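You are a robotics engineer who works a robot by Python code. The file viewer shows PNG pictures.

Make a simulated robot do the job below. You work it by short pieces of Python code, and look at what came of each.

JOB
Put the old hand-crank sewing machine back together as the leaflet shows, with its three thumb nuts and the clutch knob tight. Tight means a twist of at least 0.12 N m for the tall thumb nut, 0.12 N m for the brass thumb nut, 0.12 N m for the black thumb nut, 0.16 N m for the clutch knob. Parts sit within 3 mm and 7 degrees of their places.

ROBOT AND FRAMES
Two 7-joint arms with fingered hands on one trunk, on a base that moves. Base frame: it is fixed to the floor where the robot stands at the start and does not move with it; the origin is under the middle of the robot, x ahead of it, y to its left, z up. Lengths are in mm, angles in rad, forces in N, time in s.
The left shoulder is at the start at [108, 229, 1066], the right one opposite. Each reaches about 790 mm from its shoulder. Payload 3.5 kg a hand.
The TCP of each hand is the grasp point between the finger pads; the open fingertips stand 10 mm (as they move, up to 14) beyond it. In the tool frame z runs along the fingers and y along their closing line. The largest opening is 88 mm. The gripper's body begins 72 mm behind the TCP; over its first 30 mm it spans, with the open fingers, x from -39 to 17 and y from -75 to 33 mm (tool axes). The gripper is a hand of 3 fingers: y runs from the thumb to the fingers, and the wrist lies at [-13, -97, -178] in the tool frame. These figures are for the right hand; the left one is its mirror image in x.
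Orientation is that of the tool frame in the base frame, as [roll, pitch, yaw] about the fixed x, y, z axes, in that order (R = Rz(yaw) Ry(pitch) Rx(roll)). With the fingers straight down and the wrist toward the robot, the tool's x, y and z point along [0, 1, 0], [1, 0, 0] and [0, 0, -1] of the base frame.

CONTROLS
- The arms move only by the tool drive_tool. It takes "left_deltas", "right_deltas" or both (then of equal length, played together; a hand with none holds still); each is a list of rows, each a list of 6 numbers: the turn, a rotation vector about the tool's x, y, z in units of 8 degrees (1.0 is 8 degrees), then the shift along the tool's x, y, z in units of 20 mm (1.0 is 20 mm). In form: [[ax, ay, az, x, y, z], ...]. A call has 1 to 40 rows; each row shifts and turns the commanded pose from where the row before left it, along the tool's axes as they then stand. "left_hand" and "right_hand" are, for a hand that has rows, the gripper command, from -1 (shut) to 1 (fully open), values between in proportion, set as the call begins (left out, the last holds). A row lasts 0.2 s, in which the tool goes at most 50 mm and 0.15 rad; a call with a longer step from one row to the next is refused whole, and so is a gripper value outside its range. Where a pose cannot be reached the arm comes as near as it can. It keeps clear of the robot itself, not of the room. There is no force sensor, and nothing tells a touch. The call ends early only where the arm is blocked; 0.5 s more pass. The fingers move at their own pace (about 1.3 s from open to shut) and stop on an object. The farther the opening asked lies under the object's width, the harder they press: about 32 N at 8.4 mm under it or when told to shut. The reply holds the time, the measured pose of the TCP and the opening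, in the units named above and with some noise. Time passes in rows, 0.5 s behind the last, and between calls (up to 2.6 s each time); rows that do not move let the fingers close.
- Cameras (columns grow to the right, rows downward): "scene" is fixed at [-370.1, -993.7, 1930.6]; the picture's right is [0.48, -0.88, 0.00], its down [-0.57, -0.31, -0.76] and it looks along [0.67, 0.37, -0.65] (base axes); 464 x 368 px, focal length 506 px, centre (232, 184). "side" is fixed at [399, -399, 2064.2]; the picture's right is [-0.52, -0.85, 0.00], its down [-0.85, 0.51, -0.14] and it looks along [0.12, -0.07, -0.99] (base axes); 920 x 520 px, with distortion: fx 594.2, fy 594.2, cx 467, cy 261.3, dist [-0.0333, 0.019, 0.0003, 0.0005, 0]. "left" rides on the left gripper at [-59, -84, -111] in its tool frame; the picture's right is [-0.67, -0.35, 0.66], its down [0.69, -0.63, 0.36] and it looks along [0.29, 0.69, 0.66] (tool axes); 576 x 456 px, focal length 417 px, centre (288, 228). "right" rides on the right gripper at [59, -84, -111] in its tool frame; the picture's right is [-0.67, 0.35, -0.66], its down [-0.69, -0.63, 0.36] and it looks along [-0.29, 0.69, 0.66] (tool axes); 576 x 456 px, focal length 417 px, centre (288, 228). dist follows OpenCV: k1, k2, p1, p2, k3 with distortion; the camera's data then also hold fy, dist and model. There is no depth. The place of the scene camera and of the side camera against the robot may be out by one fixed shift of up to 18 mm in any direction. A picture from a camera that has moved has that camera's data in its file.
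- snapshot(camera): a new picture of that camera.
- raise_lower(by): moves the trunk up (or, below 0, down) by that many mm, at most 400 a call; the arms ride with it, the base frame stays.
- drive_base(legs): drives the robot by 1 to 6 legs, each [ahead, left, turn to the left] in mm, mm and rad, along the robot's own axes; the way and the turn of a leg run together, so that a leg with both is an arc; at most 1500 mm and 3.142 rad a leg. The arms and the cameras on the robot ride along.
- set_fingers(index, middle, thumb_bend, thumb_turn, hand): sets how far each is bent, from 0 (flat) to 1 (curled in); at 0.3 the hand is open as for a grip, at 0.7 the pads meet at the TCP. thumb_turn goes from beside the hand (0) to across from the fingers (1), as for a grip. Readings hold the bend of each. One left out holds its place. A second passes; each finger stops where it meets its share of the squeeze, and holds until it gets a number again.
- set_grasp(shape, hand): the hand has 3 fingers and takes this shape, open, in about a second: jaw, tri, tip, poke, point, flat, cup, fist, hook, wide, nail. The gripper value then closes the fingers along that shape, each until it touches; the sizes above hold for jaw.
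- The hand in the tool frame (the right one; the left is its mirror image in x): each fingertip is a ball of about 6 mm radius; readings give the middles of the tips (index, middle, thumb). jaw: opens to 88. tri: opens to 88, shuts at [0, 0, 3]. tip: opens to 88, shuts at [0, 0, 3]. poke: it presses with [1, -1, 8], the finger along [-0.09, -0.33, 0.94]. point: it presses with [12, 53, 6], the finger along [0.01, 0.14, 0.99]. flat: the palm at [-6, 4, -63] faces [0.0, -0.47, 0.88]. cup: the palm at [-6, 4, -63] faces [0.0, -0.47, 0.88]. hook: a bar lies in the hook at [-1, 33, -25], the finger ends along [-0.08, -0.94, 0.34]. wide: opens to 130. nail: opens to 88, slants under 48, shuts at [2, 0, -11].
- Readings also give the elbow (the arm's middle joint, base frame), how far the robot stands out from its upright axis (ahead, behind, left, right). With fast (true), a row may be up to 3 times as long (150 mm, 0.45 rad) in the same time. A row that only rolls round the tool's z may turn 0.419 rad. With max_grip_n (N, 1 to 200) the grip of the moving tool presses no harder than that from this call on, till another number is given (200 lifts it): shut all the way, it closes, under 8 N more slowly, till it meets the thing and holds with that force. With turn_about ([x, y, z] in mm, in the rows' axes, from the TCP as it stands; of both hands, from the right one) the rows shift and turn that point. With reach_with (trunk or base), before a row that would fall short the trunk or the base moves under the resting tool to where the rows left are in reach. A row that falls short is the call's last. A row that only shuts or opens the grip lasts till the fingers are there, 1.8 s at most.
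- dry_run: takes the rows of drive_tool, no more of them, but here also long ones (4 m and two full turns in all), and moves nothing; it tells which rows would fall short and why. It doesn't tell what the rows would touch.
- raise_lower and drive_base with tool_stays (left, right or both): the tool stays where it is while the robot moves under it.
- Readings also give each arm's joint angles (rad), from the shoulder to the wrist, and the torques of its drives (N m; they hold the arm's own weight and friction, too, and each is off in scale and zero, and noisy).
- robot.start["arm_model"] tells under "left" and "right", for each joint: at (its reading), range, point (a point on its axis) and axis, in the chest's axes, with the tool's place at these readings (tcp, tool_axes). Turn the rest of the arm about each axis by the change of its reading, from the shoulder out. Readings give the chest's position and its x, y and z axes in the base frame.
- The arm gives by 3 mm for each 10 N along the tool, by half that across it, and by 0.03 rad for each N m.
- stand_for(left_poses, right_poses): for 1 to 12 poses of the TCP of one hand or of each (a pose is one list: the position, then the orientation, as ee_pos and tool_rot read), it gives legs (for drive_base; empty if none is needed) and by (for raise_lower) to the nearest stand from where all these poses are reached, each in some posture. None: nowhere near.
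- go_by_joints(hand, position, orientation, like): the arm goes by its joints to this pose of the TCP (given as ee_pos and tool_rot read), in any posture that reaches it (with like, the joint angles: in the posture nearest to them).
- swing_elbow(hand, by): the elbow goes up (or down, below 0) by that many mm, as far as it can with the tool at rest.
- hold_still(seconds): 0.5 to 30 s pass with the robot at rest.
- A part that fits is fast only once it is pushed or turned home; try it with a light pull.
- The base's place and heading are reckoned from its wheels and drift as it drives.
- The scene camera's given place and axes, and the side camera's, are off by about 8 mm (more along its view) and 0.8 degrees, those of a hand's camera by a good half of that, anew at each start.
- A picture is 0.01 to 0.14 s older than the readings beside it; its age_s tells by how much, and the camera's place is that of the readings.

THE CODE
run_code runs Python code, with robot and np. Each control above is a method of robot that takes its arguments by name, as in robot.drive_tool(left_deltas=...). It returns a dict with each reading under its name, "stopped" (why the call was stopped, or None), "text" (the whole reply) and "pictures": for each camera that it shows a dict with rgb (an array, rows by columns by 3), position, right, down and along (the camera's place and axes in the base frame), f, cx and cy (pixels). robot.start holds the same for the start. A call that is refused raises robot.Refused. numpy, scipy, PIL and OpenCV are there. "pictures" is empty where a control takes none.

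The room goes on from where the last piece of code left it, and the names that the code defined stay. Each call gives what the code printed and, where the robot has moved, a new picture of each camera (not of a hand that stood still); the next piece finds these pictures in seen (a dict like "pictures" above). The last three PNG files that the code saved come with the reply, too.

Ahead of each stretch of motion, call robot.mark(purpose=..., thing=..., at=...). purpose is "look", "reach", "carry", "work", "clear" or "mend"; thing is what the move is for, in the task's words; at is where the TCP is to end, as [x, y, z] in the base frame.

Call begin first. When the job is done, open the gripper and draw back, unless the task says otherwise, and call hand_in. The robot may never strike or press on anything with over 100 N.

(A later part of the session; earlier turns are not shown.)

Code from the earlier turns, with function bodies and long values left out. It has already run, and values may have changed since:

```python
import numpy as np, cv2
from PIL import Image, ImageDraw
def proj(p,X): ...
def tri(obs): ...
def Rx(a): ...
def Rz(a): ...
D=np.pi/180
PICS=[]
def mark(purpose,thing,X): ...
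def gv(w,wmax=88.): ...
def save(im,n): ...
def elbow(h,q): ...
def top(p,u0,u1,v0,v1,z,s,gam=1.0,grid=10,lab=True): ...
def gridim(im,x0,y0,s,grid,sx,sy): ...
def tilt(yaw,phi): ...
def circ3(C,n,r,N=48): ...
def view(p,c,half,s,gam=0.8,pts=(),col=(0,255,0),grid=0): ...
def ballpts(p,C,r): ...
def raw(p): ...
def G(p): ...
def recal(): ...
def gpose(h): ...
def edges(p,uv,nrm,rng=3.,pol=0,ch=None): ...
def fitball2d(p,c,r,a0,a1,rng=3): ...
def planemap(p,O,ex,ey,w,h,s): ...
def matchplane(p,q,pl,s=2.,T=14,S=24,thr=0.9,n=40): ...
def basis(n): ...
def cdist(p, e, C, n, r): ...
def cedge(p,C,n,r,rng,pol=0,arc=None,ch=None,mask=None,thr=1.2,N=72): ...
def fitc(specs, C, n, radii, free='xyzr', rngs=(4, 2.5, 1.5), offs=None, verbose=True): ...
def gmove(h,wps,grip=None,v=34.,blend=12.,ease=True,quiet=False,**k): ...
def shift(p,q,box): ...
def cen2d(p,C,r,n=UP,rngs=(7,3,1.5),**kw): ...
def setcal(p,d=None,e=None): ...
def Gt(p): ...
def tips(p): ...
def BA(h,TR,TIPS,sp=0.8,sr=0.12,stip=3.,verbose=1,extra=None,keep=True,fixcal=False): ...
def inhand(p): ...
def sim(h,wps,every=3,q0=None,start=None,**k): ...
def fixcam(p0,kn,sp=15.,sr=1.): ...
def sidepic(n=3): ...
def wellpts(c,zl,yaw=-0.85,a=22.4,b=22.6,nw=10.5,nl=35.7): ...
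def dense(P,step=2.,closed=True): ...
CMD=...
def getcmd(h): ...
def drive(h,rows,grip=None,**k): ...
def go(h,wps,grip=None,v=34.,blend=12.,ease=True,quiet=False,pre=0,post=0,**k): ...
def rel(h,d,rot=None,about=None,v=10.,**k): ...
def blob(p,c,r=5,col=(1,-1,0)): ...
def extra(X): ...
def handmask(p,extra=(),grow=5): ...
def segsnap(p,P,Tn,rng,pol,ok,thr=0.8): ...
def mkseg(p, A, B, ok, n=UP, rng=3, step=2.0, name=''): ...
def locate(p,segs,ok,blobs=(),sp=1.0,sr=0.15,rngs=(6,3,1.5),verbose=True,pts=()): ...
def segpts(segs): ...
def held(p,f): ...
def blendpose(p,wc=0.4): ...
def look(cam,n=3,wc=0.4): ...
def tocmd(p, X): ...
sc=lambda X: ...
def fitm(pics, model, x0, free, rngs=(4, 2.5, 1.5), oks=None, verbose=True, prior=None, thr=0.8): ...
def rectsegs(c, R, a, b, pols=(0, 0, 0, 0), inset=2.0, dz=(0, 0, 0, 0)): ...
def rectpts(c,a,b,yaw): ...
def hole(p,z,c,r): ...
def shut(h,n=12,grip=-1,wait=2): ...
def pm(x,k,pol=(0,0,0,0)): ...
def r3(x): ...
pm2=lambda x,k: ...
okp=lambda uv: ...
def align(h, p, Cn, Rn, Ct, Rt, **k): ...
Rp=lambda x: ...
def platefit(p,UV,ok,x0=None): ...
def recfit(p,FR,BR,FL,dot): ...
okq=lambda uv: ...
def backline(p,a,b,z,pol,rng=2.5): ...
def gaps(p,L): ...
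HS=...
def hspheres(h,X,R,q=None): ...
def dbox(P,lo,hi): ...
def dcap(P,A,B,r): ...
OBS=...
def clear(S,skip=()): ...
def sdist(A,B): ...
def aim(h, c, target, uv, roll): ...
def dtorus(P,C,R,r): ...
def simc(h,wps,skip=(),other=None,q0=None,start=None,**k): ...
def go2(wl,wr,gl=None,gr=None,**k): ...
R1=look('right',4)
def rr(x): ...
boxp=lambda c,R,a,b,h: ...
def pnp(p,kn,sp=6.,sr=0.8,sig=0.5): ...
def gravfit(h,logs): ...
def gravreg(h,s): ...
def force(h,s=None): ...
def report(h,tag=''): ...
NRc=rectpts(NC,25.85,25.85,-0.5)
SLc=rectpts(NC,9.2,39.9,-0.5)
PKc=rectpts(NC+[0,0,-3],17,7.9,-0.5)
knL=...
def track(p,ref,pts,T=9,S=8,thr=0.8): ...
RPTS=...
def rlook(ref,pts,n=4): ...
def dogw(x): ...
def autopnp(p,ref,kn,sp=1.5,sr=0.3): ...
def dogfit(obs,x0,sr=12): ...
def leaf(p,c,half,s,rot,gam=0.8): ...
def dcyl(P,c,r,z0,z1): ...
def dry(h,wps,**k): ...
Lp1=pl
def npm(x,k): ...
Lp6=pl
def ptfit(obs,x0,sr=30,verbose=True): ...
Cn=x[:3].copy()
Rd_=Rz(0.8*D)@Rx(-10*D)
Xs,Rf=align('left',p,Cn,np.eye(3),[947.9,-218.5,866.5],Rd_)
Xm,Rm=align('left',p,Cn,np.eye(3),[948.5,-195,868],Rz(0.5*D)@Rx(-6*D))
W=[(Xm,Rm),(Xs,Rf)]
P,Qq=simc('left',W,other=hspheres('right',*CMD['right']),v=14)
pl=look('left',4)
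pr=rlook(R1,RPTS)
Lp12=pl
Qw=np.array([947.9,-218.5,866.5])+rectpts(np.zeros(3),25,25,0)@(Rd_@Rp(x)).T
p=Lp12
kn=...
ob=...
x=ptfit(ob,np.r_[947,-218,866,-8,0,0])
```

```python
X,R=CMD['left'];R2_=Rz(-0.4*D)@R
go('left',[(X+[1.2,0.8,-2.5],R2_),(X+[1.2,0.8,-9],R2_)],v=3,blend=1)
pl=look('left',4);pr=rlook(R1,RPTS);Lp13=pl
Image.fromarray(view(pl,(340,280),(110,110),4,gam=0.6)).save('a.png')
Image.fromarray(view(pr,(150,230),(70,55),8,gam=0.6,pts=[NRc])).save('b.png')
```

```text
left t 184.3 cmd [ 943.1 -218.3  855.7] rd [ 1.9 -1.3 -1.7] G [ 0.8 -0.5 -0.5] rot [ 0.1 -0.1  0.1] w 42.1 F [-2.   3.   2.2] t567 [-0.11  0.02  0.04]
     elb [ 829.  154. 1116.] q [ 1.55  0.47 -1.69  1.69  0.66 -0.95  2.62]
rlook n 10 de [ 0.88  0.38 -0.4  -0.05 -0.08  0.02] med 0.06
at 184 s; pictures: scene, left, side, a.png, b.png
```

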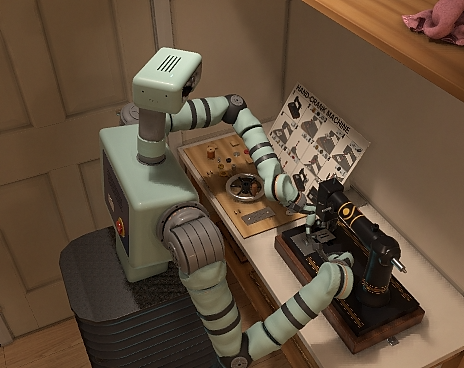

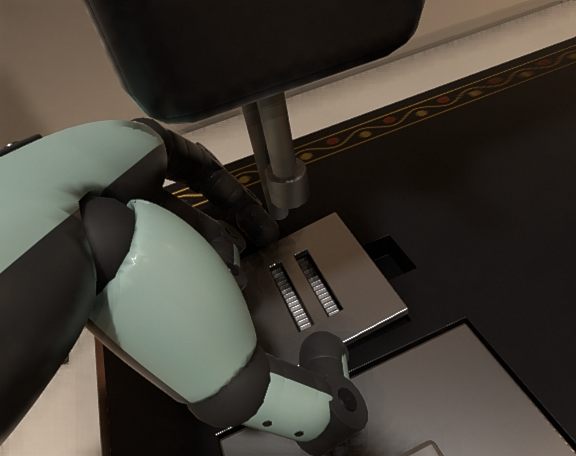

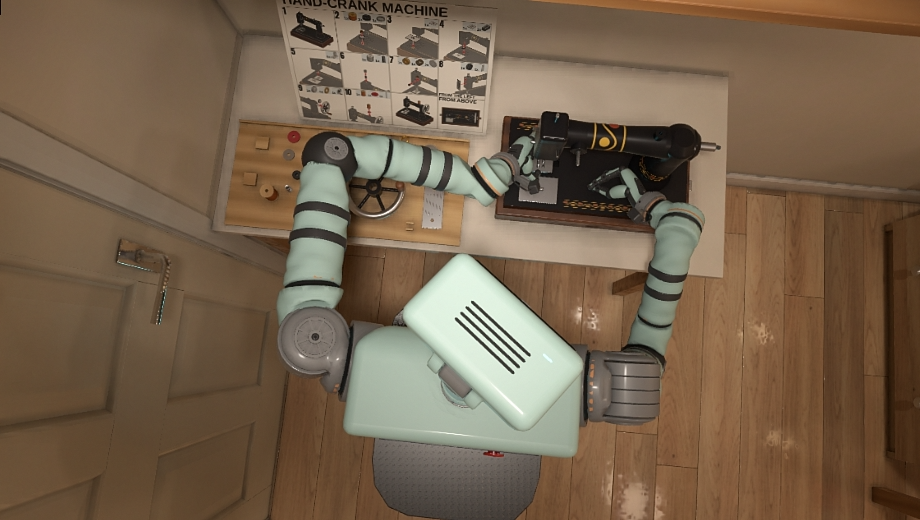

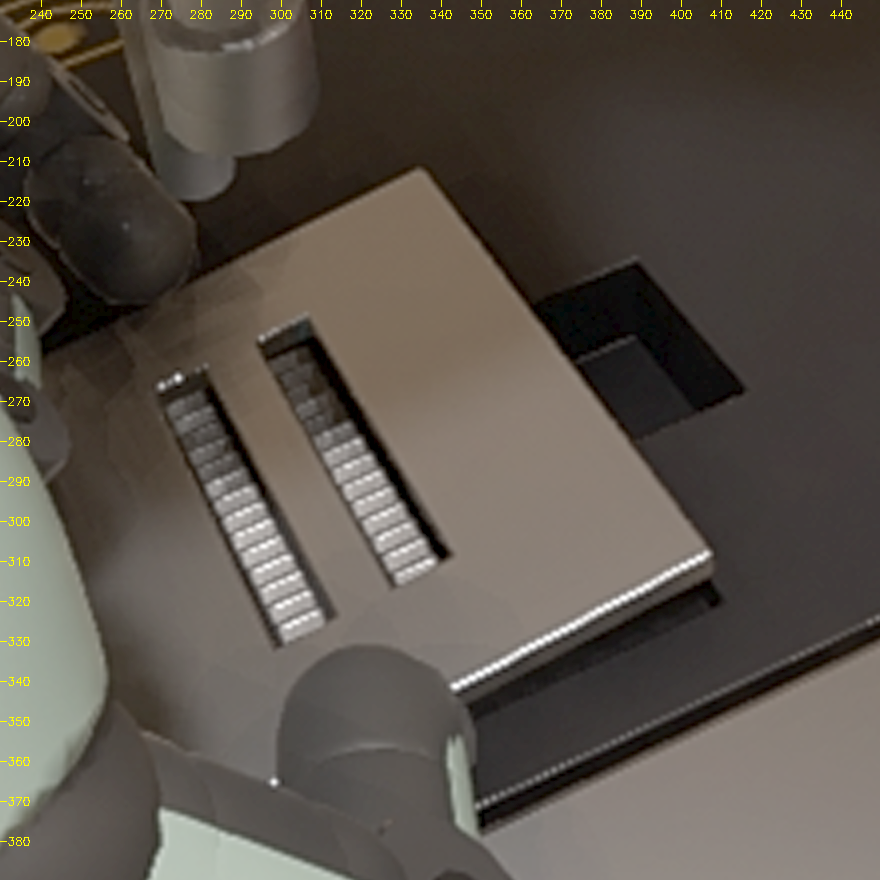

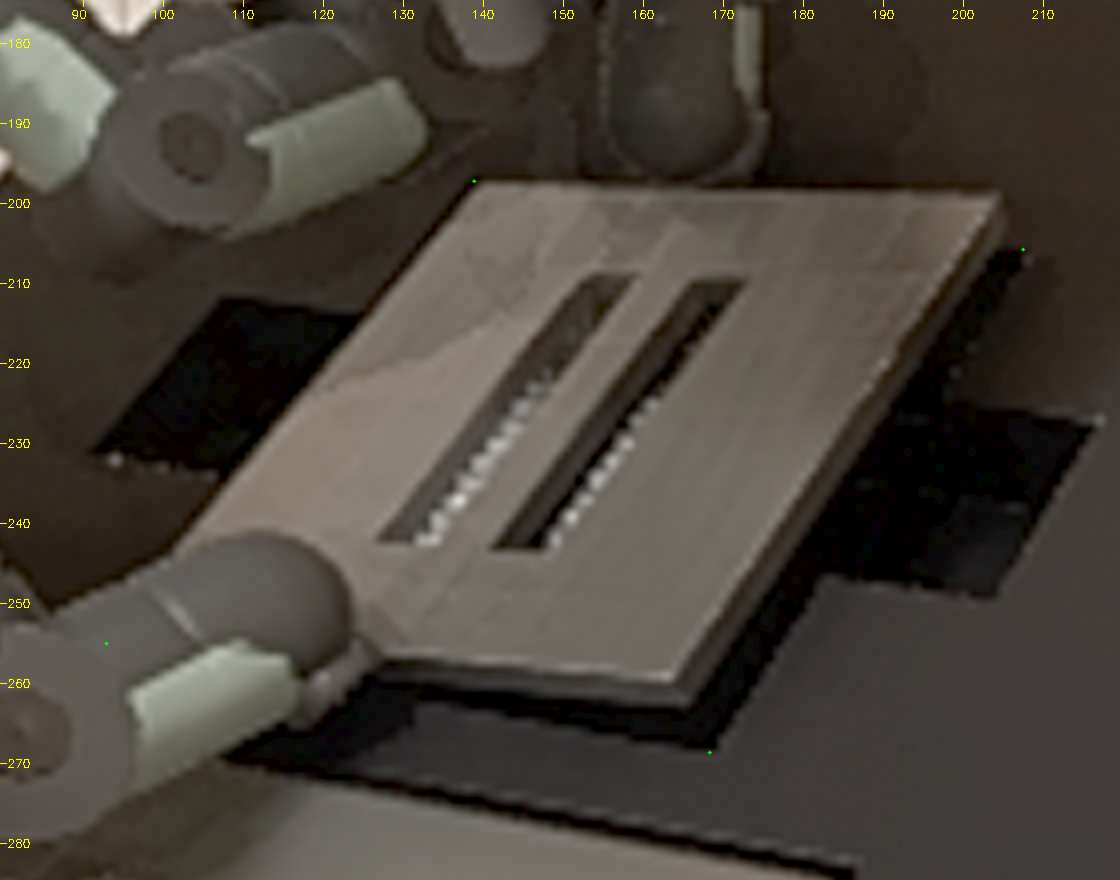

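```python
X,R=CMD['left']
go('left',[(X+[0,0,-1.0],R)],v=3,quiet=True)
drive('left',[[0]*6],gv(51))
report('left')
pl=look('left',4);pr=rlook(R1,RPTS);Lp14=pl
Image.fromarray(view(pl,(340,280),(110,110),4,gam=0.6)).save('a.png')
Image.fromarray(view(pr,(150,230),(70,55),8,gam=0.6,pts=[NRc])).save('b.png')
```

```text
left t 185.6 cmd [ 943.1 -218.3  854.7] rd [ 1.9 -1.7 -0.7] G [ 0.9 -0.8  0.5] rot [ 0.1 -0.1  0.1] w 50.6 F [ 0.8 -0.2  2.4] t567 [ 0.34  0.08 -0.07]
rlook n 7 de [ 0.8   0.33 -0.34  0.01 -0.08 -0.01] med 0.04
at 186 s; pictures: scene, left, side, a.png, b.png
```

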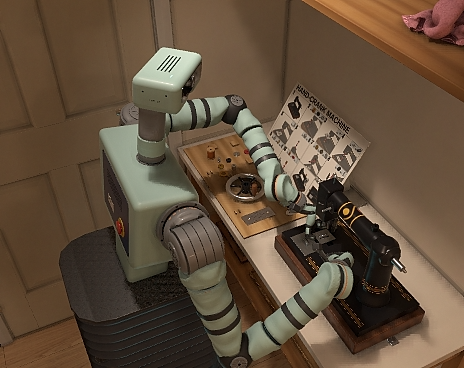

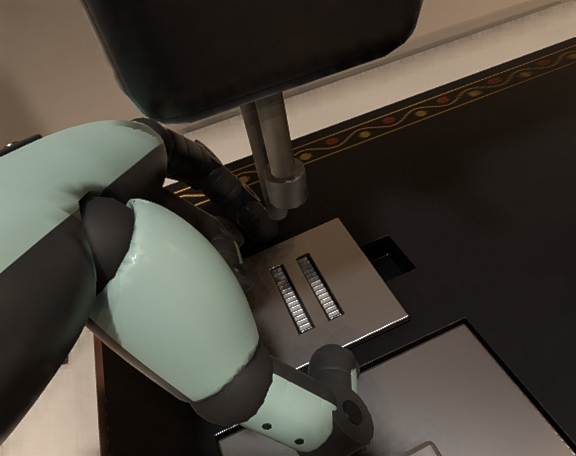

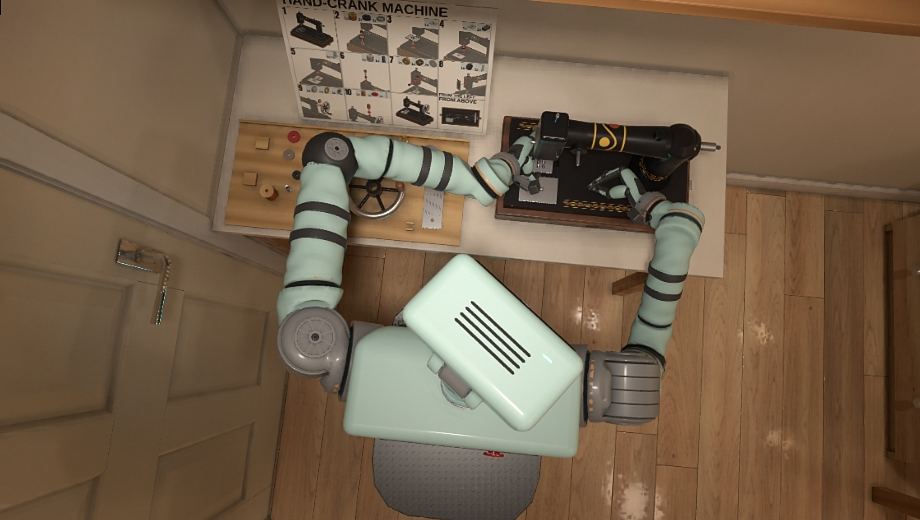

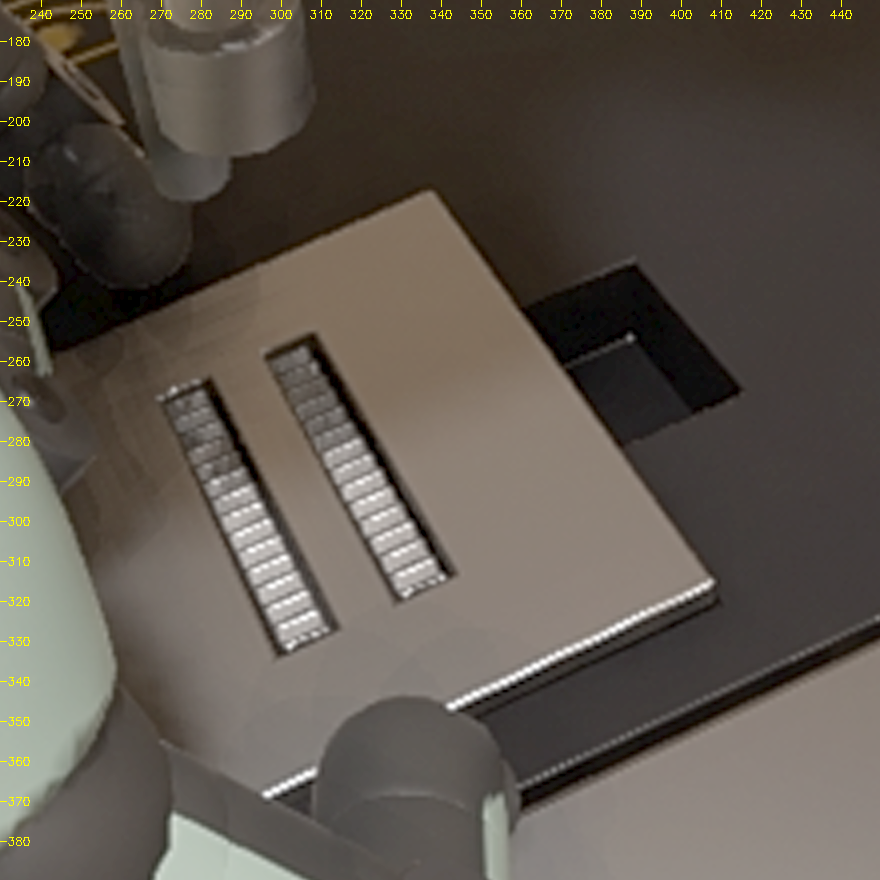

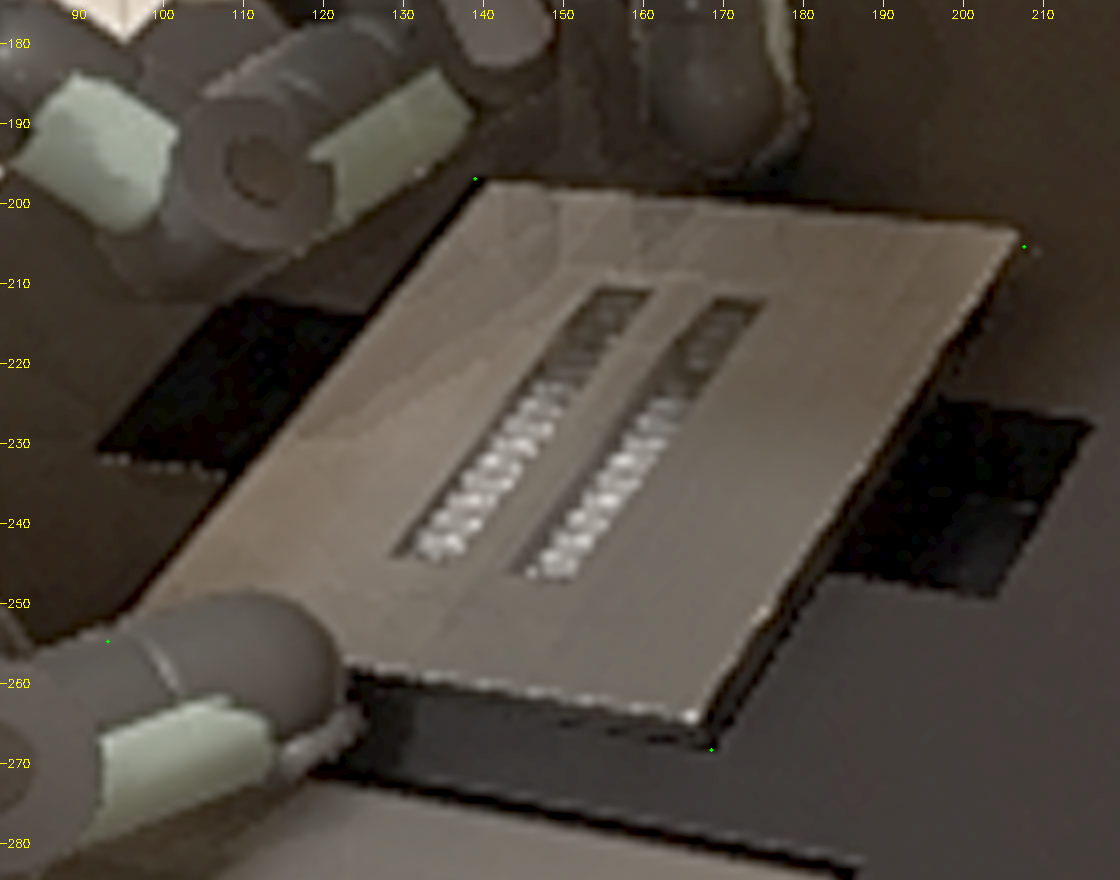

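```python
p=Lp14
kn=[(NRc[3],(410.3,320)),(SLc[2],(388.7,234)),(SLc[3],(415.3,267)),(knL[2][0],(465.5,319.5))]
pnp(p,kn,sp=2,sr=0.2)
ob=[(p,(25,-25,0),(337.5,217)),(p,(-25,-25,0),(408.3,315)),(p,(15,-8,0),(308.5,252.7)),(p,(15,-2.4,0),(295.3,258.7)),(p,(15,2.4,0),(282.5,263.7)),(p,(15,8,0),(268.5,269)),(p,(-15,-8,0),(344,313.3)),(p,(-15,-2.4,0),(329,320.3)),(p,(-15,2.4,0),(315,327)),(p,(-15,8,0),(299,334.3)),
(pr,(25,25,0),(140.7,197)),(pr,(25,-25,0),(207,203.5)),(pr,(-25,-25,0),(166.7,264.3)),(pr,(-15,8,0),(128,244.3)),(pr,(-15,-2.4,0),(142.5,246.5)),(pr,(15,-8,0),(175.7,212)),(pr,(15,8,0),(154.3,210.3))]
x=ptfit(ob,np.r_[947,-218,856,-3,0,0]);print(x[:3]+(rectpts(np.zeros(3),25,25,0)-[0,0,3])@Rp(x).T)
print(tips(p))
Image.fromarray(view(pr,(180,235),(35,40),12,gam=0.45)).save('b.png')
Image.fromarray(view(p,(370,270),(55,60),8,gam=0.45)).save('a.png')
```

```text
e [-0.45 -1.97  2.52 -0.09 -0.07 -0.1 ] [[-0.5, -0.0], [0.3, -0.0], [2.1, -0.0], [-0.4, 0.0]]
[ 947.91 -219.19  855.51   -2.81    0.04   -1.39] [-0.1  1.2 -0.6  0.1 -0.3 -0.6 -0.7 -0.6  0.3 -0.4  0.5  0.4  0.3  0.  -0.2  0.3  0.3 -0.2  0.4 -0.1  0.2  0.4 -1.1  0.2 -0.3  0.2  0.2 -0.1  0.1 -0.2 -0.3
  0.1 -0.  -0.4]
[[ 923.52 -193.76  851.29]
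 [ 973.51 -194.98  851.29]
 [ 972.29 -244.91  853.73]
 [ 922.31 -243.69  853.74]]
[array([ 978.17, -216.42,  861.87]), array([ 944.36, -188.12,  886.93]), array([ 915.17, -215.02,  861.8 ])]
at 186 s; pictures: b.png, a.png
```

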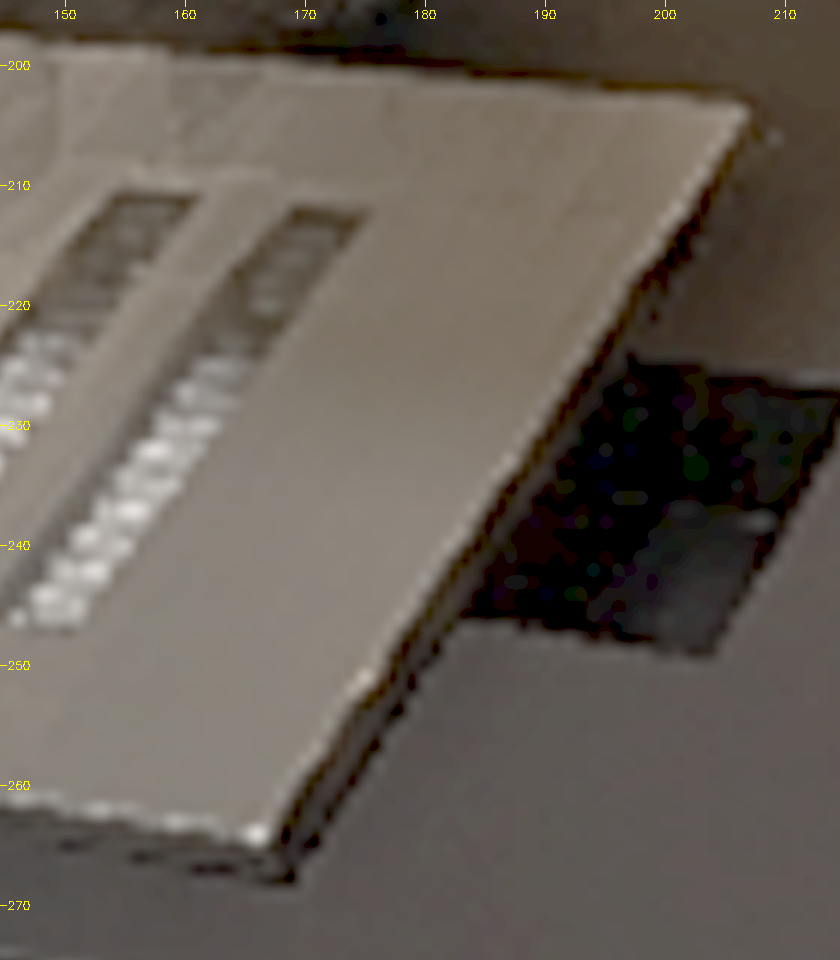

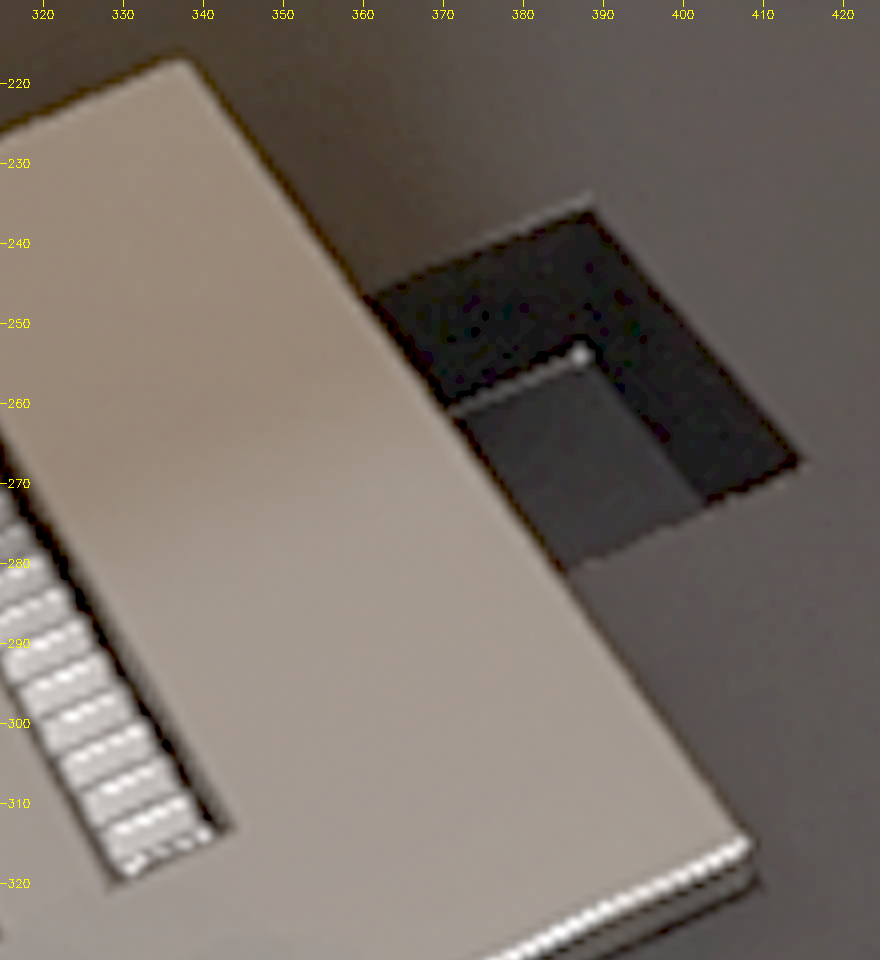

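```python
X,R=CMD['left']
mark('work','needle plate',X+[1,4,-2])
go('left',[(X+[0,0,3.5],R)],v=4,quiet=True)
go('left',[(X+[1.5,0,3],R),(X+[1.5,-0.5,-2.3],R),(X+[1.5,4,-2.8],R)],grip=gv(32),v=2.5,blend=0.5,pre=2)
pl=look('left',4);pr=rlook(R1,RPTS);Lp15=pl
print(tips(pl))
Image.fromarray(view(pl,(340,280),(110,110),4,gam=0.6)).save('a.png')
Image.fromarray(view(pr,(150,230),(70,55),8,gam=0.6,pts=[NRc])).save('b.png')
```

```text
left t 189.4 cmd [ 944.6 -214.3  851.9] rd [ 1.7 -2.4  1.1] G [ 1.8 -2.7 -0.1] rot [-0.  -0.1  0. ] w 31.9 F [ 1.1 -2.2  4.5] t567 [ 0.66 -0.1  -0.12]
     elb [ 827.  157. 1119.] q [ 1.55  0.47 -1.71  1.69  0.65 -0.94  2.63]
rlook n 8 de [ 0.97  0.35 -0.68 -0.02 -0.05 -0.01] med 0.08
[array([ 967.54, -211.71,  862.12]), array([ 943.23, -187.36,  881.12]), array([ 922.3 , -209.28,  862.38])]
at 189 s; pictures: scene, left, side, a.png, b.png
```

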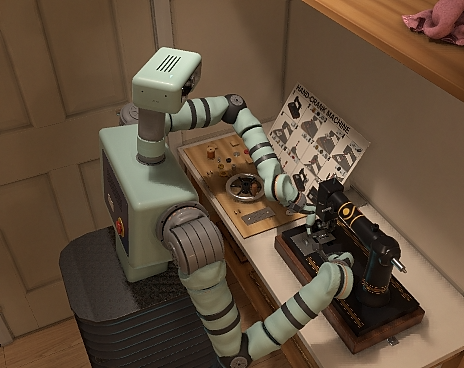

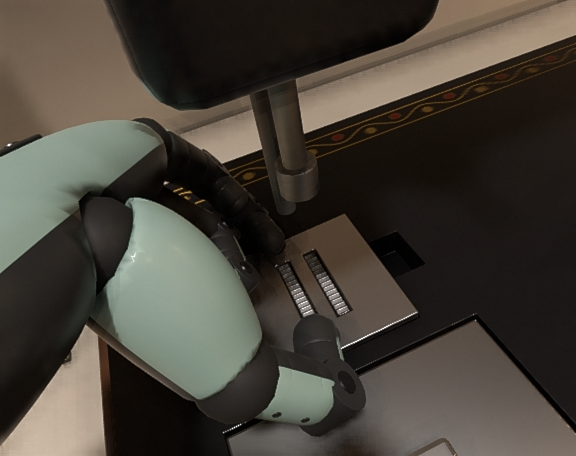

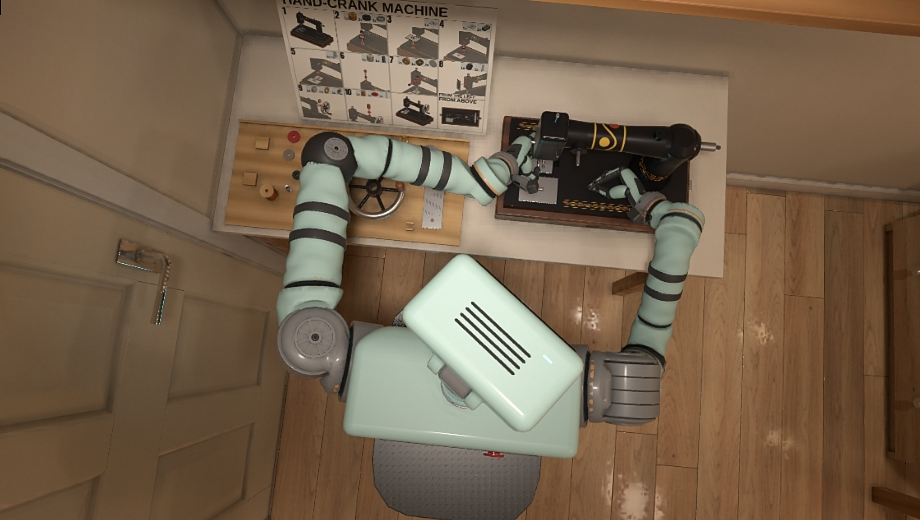

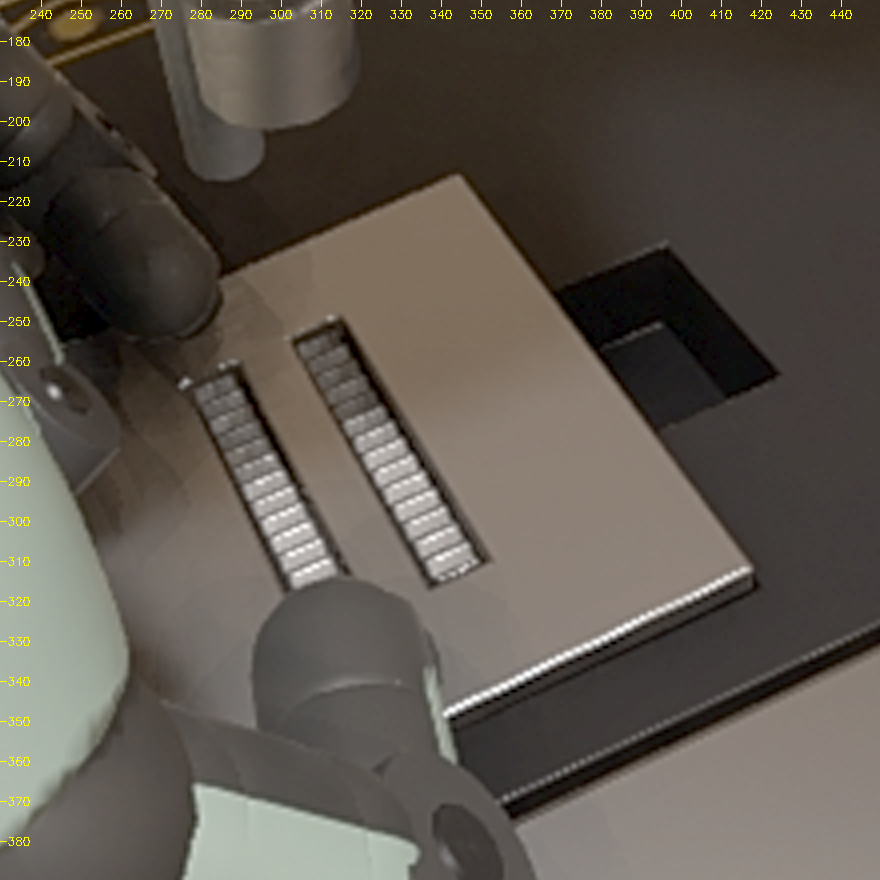

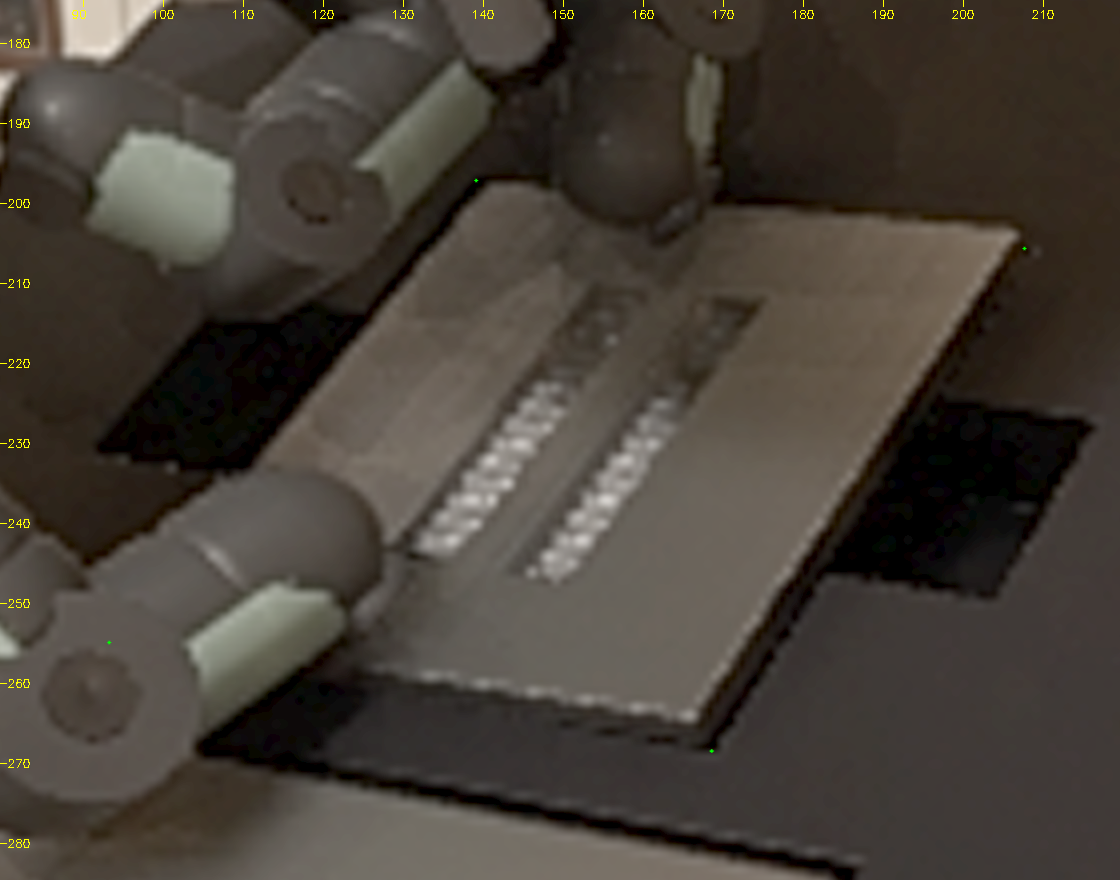

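```python
X,R=CMD['left']
Xp=np.array([944.6,-222.5,854.2])
mark('mend','needle plate',Xp)
go('left',[(X+[0,0,7],R)],v=5,quiet=True)
go('left',[(Xp+[0,0,4],R),(Xp,R)],grip=gv(51),v=4,blend=1,pre=1)
drive('left',[[0,0,0]+list(R.T@[0,0,-0.8]/20)]*2+[[0]*6]*3,-1,max_grip_n=8);report('left')
pl=look('left',4);pr=rlook(R1,RPTS)
Image.fromarray(view(pl,(340,280),(110,110),4,gam=0.6)).save('a.png')
Image.fromarray(view(pr,(150,230),(70,55),8,gam=0.6,pts=[NRc])).save('b.png')
```

```text
left t 192.6 cmd [ 944.6 -222.5  854.2] rd [ 2.3 -0.1  0.8] G [1.  0.4 0.3] rot [ 0. -0.  0.] w 50.8 F [-1.5  3.2  4.8] t567 [ 0.18  0.14 -0.06]
     elb [ 831.  155. 1116.] q [ 1.55  0.46 -1.7   1.68  0.66 -0.95  2.62]
left t 194.0 cmd [ 944.6 -222.5  852.6] rd [1.4 0.4 2.3] G [ 1.  -0.6  0.3] rot [ 0.  -0.1  0.1] w 43.3 F [-3.2  1.4  3.4] t567 [ 0.01 -0.26 -0.04]
rlook n 9 de [ 0.96  0.4  -0.8  -0.04 -0.06  0.  ] med 0.06
at 194 s; pictures: scene, left, side, a.png, b.png
```

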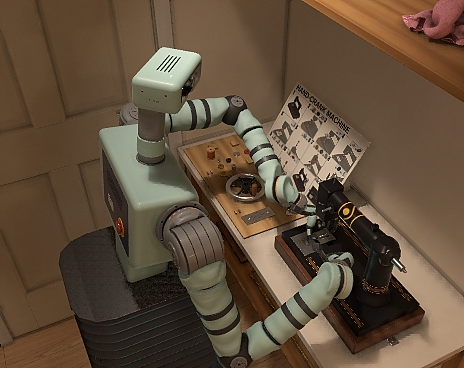

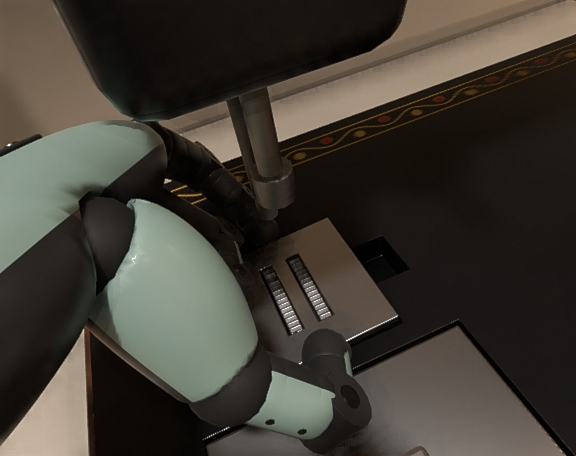

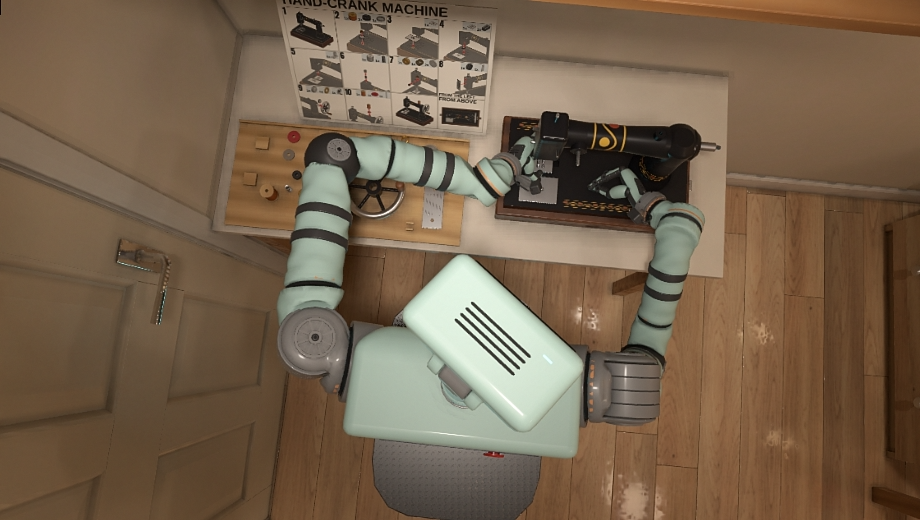

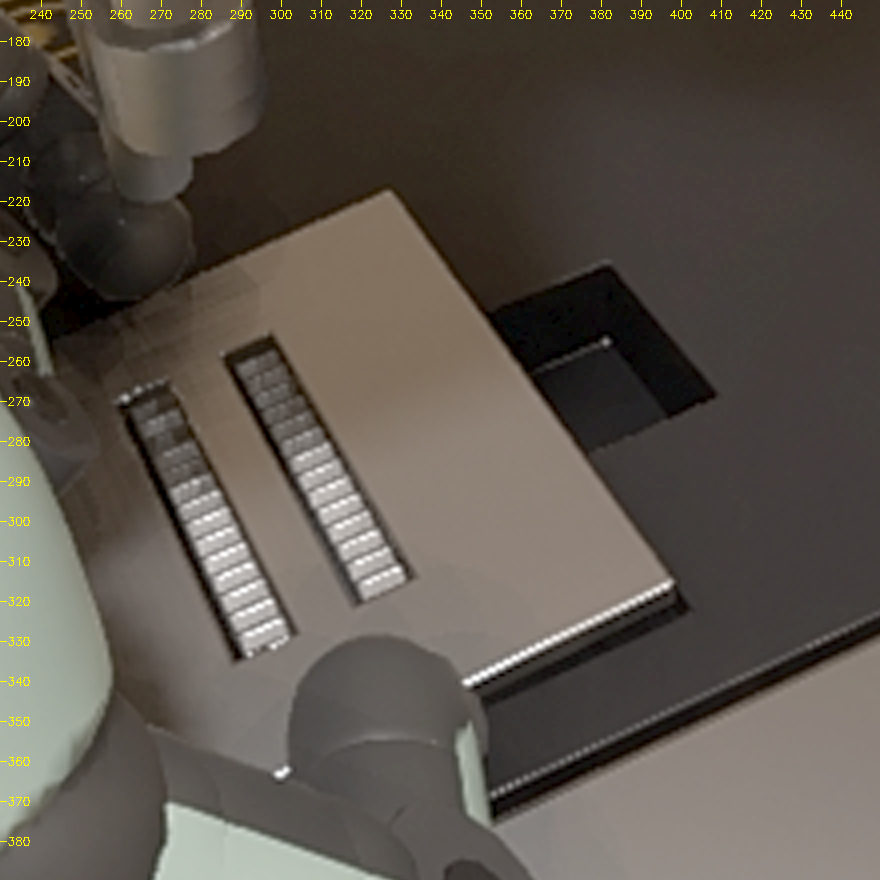

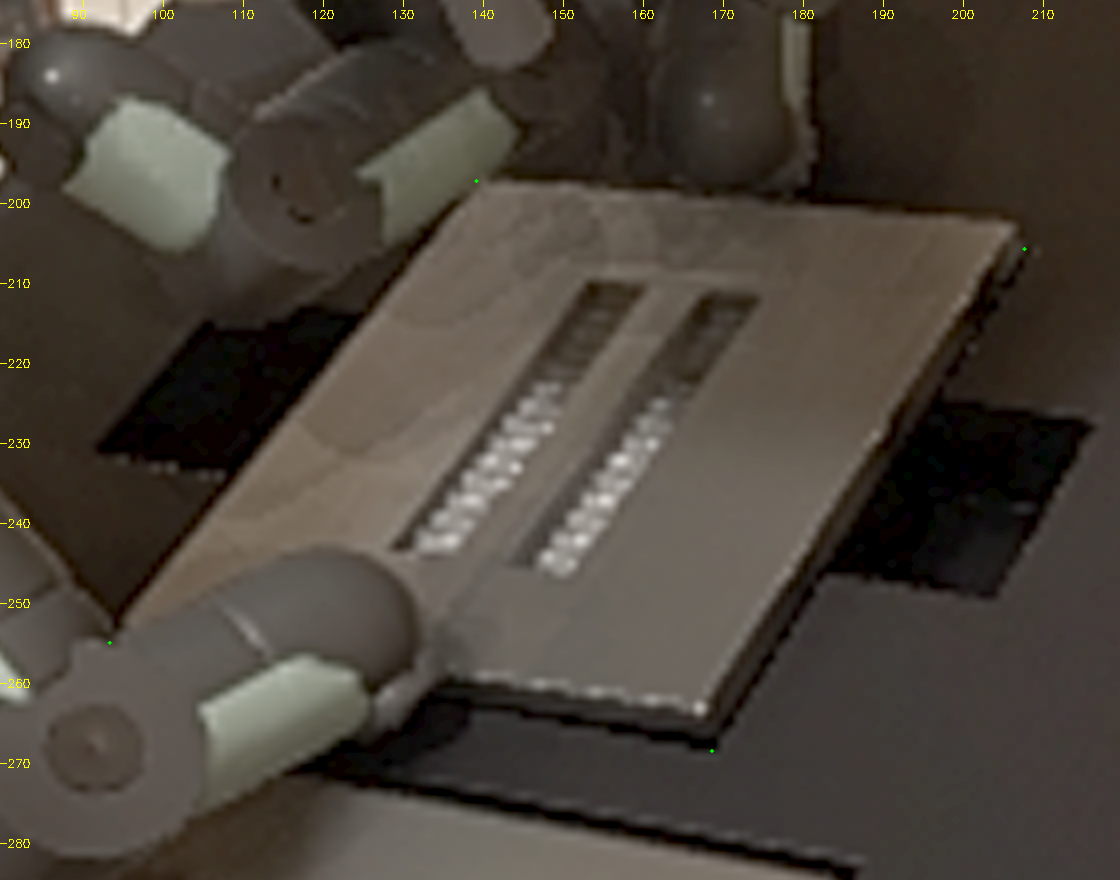

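```python
X,R=CMD['left']
go('left',[(X+[-1.2,1.5,0.6],R)],v=1.2,quiet=True)
drive('left',[[0]*6],gv(51));report('left')
pl=look('left',4);pr=rlook(R1,RPTS)
Image.fromarray(view(pl,(340,280),(110,110),4,gam=0.6)).save('a.png')
Image.fromarray(view(pr,(150,230),(70,55),8,gam=0.6,pts=[NRc])).save('b.png')
```

```text
left t 196.0 cmd [ 943.4 -221.   853.2] rd [ 1.4 -0.7  1.3] G [1.5 2.2 1.3] rot [-0.  -0.   0.1] w 50.2 F [0.2 0.7 4.8] t567 [ 0.46  0.15 -0.13]
rlook n 9 de [ 0.85  0.44 -0.71 -0.05 -0.    0.03] med 0.08
at 196 s; pictures: scene, left, side, a.png, b.png
```

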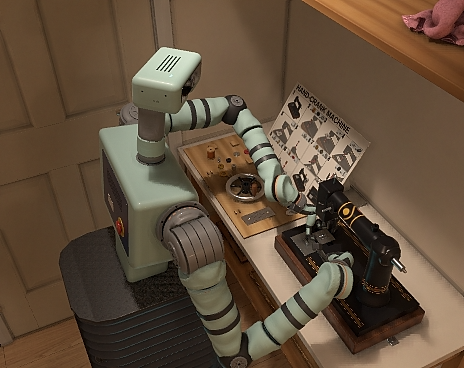

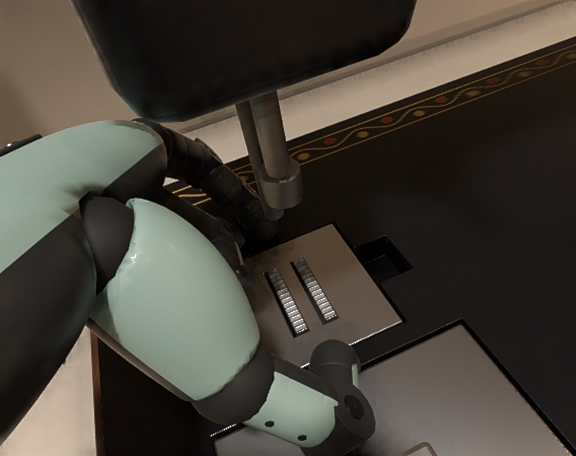

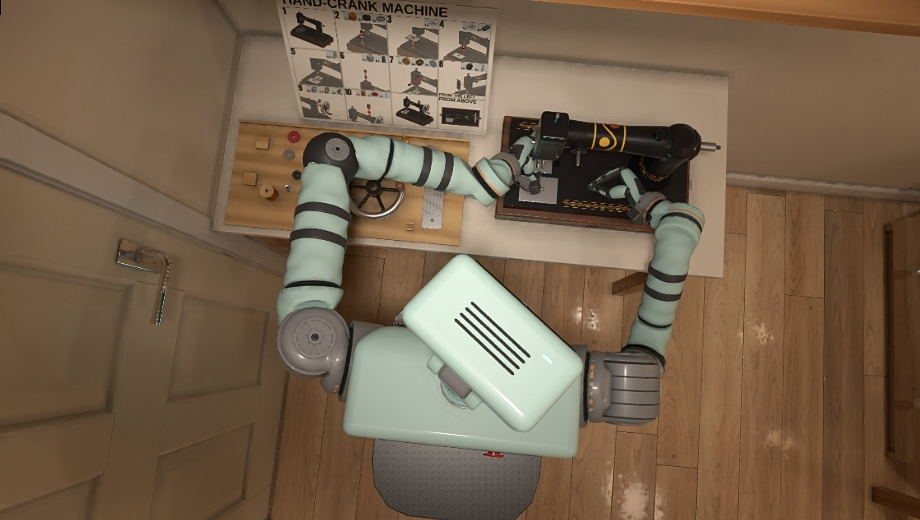

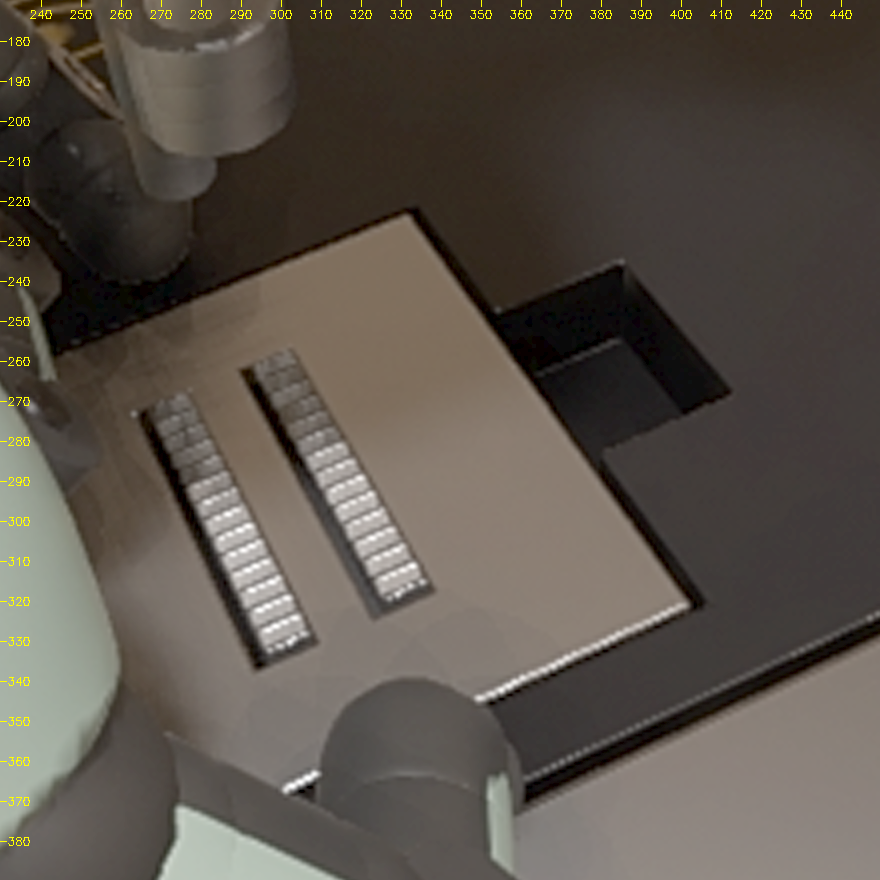

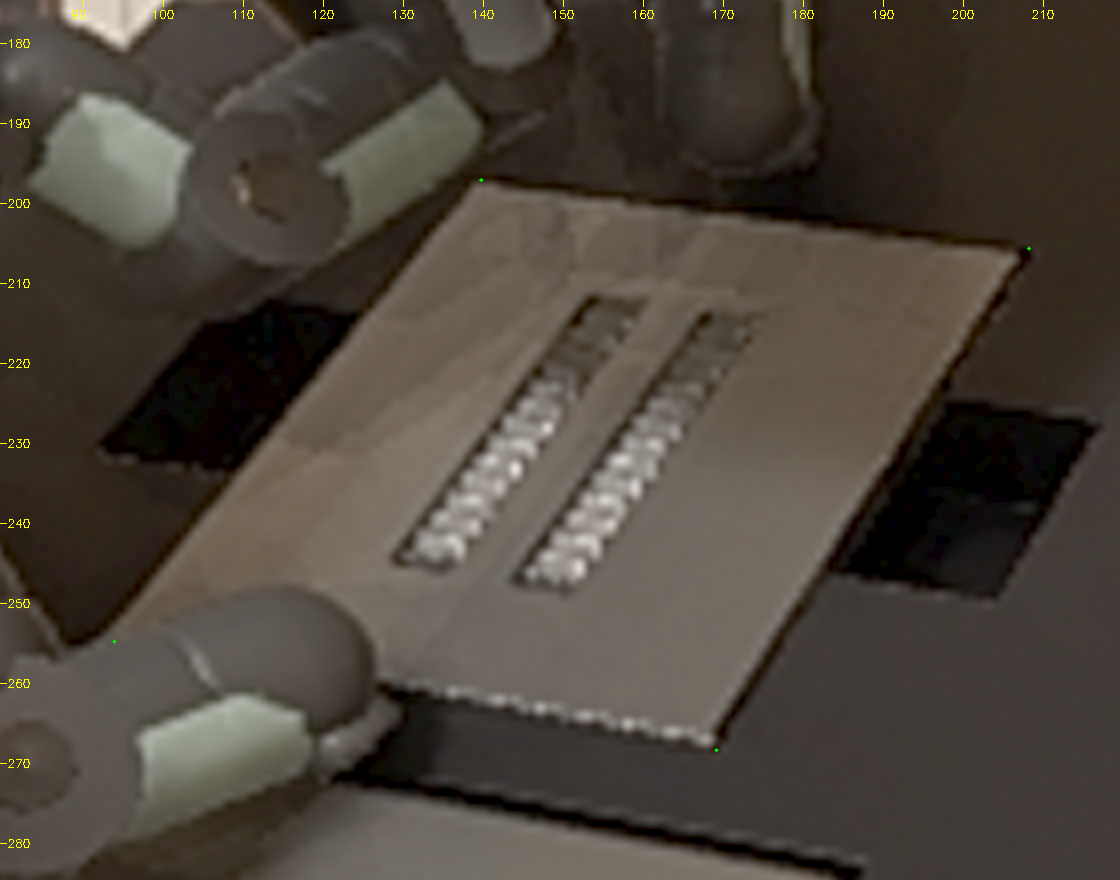

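```python
Lbar=pl;Rbar=pr
ims=[]
for q in (Lp6,PICS[3],PICS[52],PICS[55],PICS[54],Lp1):
    uv=proj(q,(980,117,800));print(q['id'],uv)
    ims.append(view(q,uv,42,4.5,gam=0.7))
Image.fromarray(np.vstack([np.hstack(ims[:3]),np.hstack(ims[3:])])).save('a.png')
Image.fromarray(view(Lp6,(385,255),(50,35),11,gam=0.7)).save('b.png')
Image.fromarray(view(PICS[3],(490,305),(40,40),11,gam=0.7)).save('c.png')
```

```text
83 [386.1  253.85]
3 [485.66 302.18]
52 [353.51 113.03]
55 [347.34 114.52]
54 [247.14 130.23]
71 [291.48 273.56]
at 196 s; pictures: a.png, b.png, c.png
```

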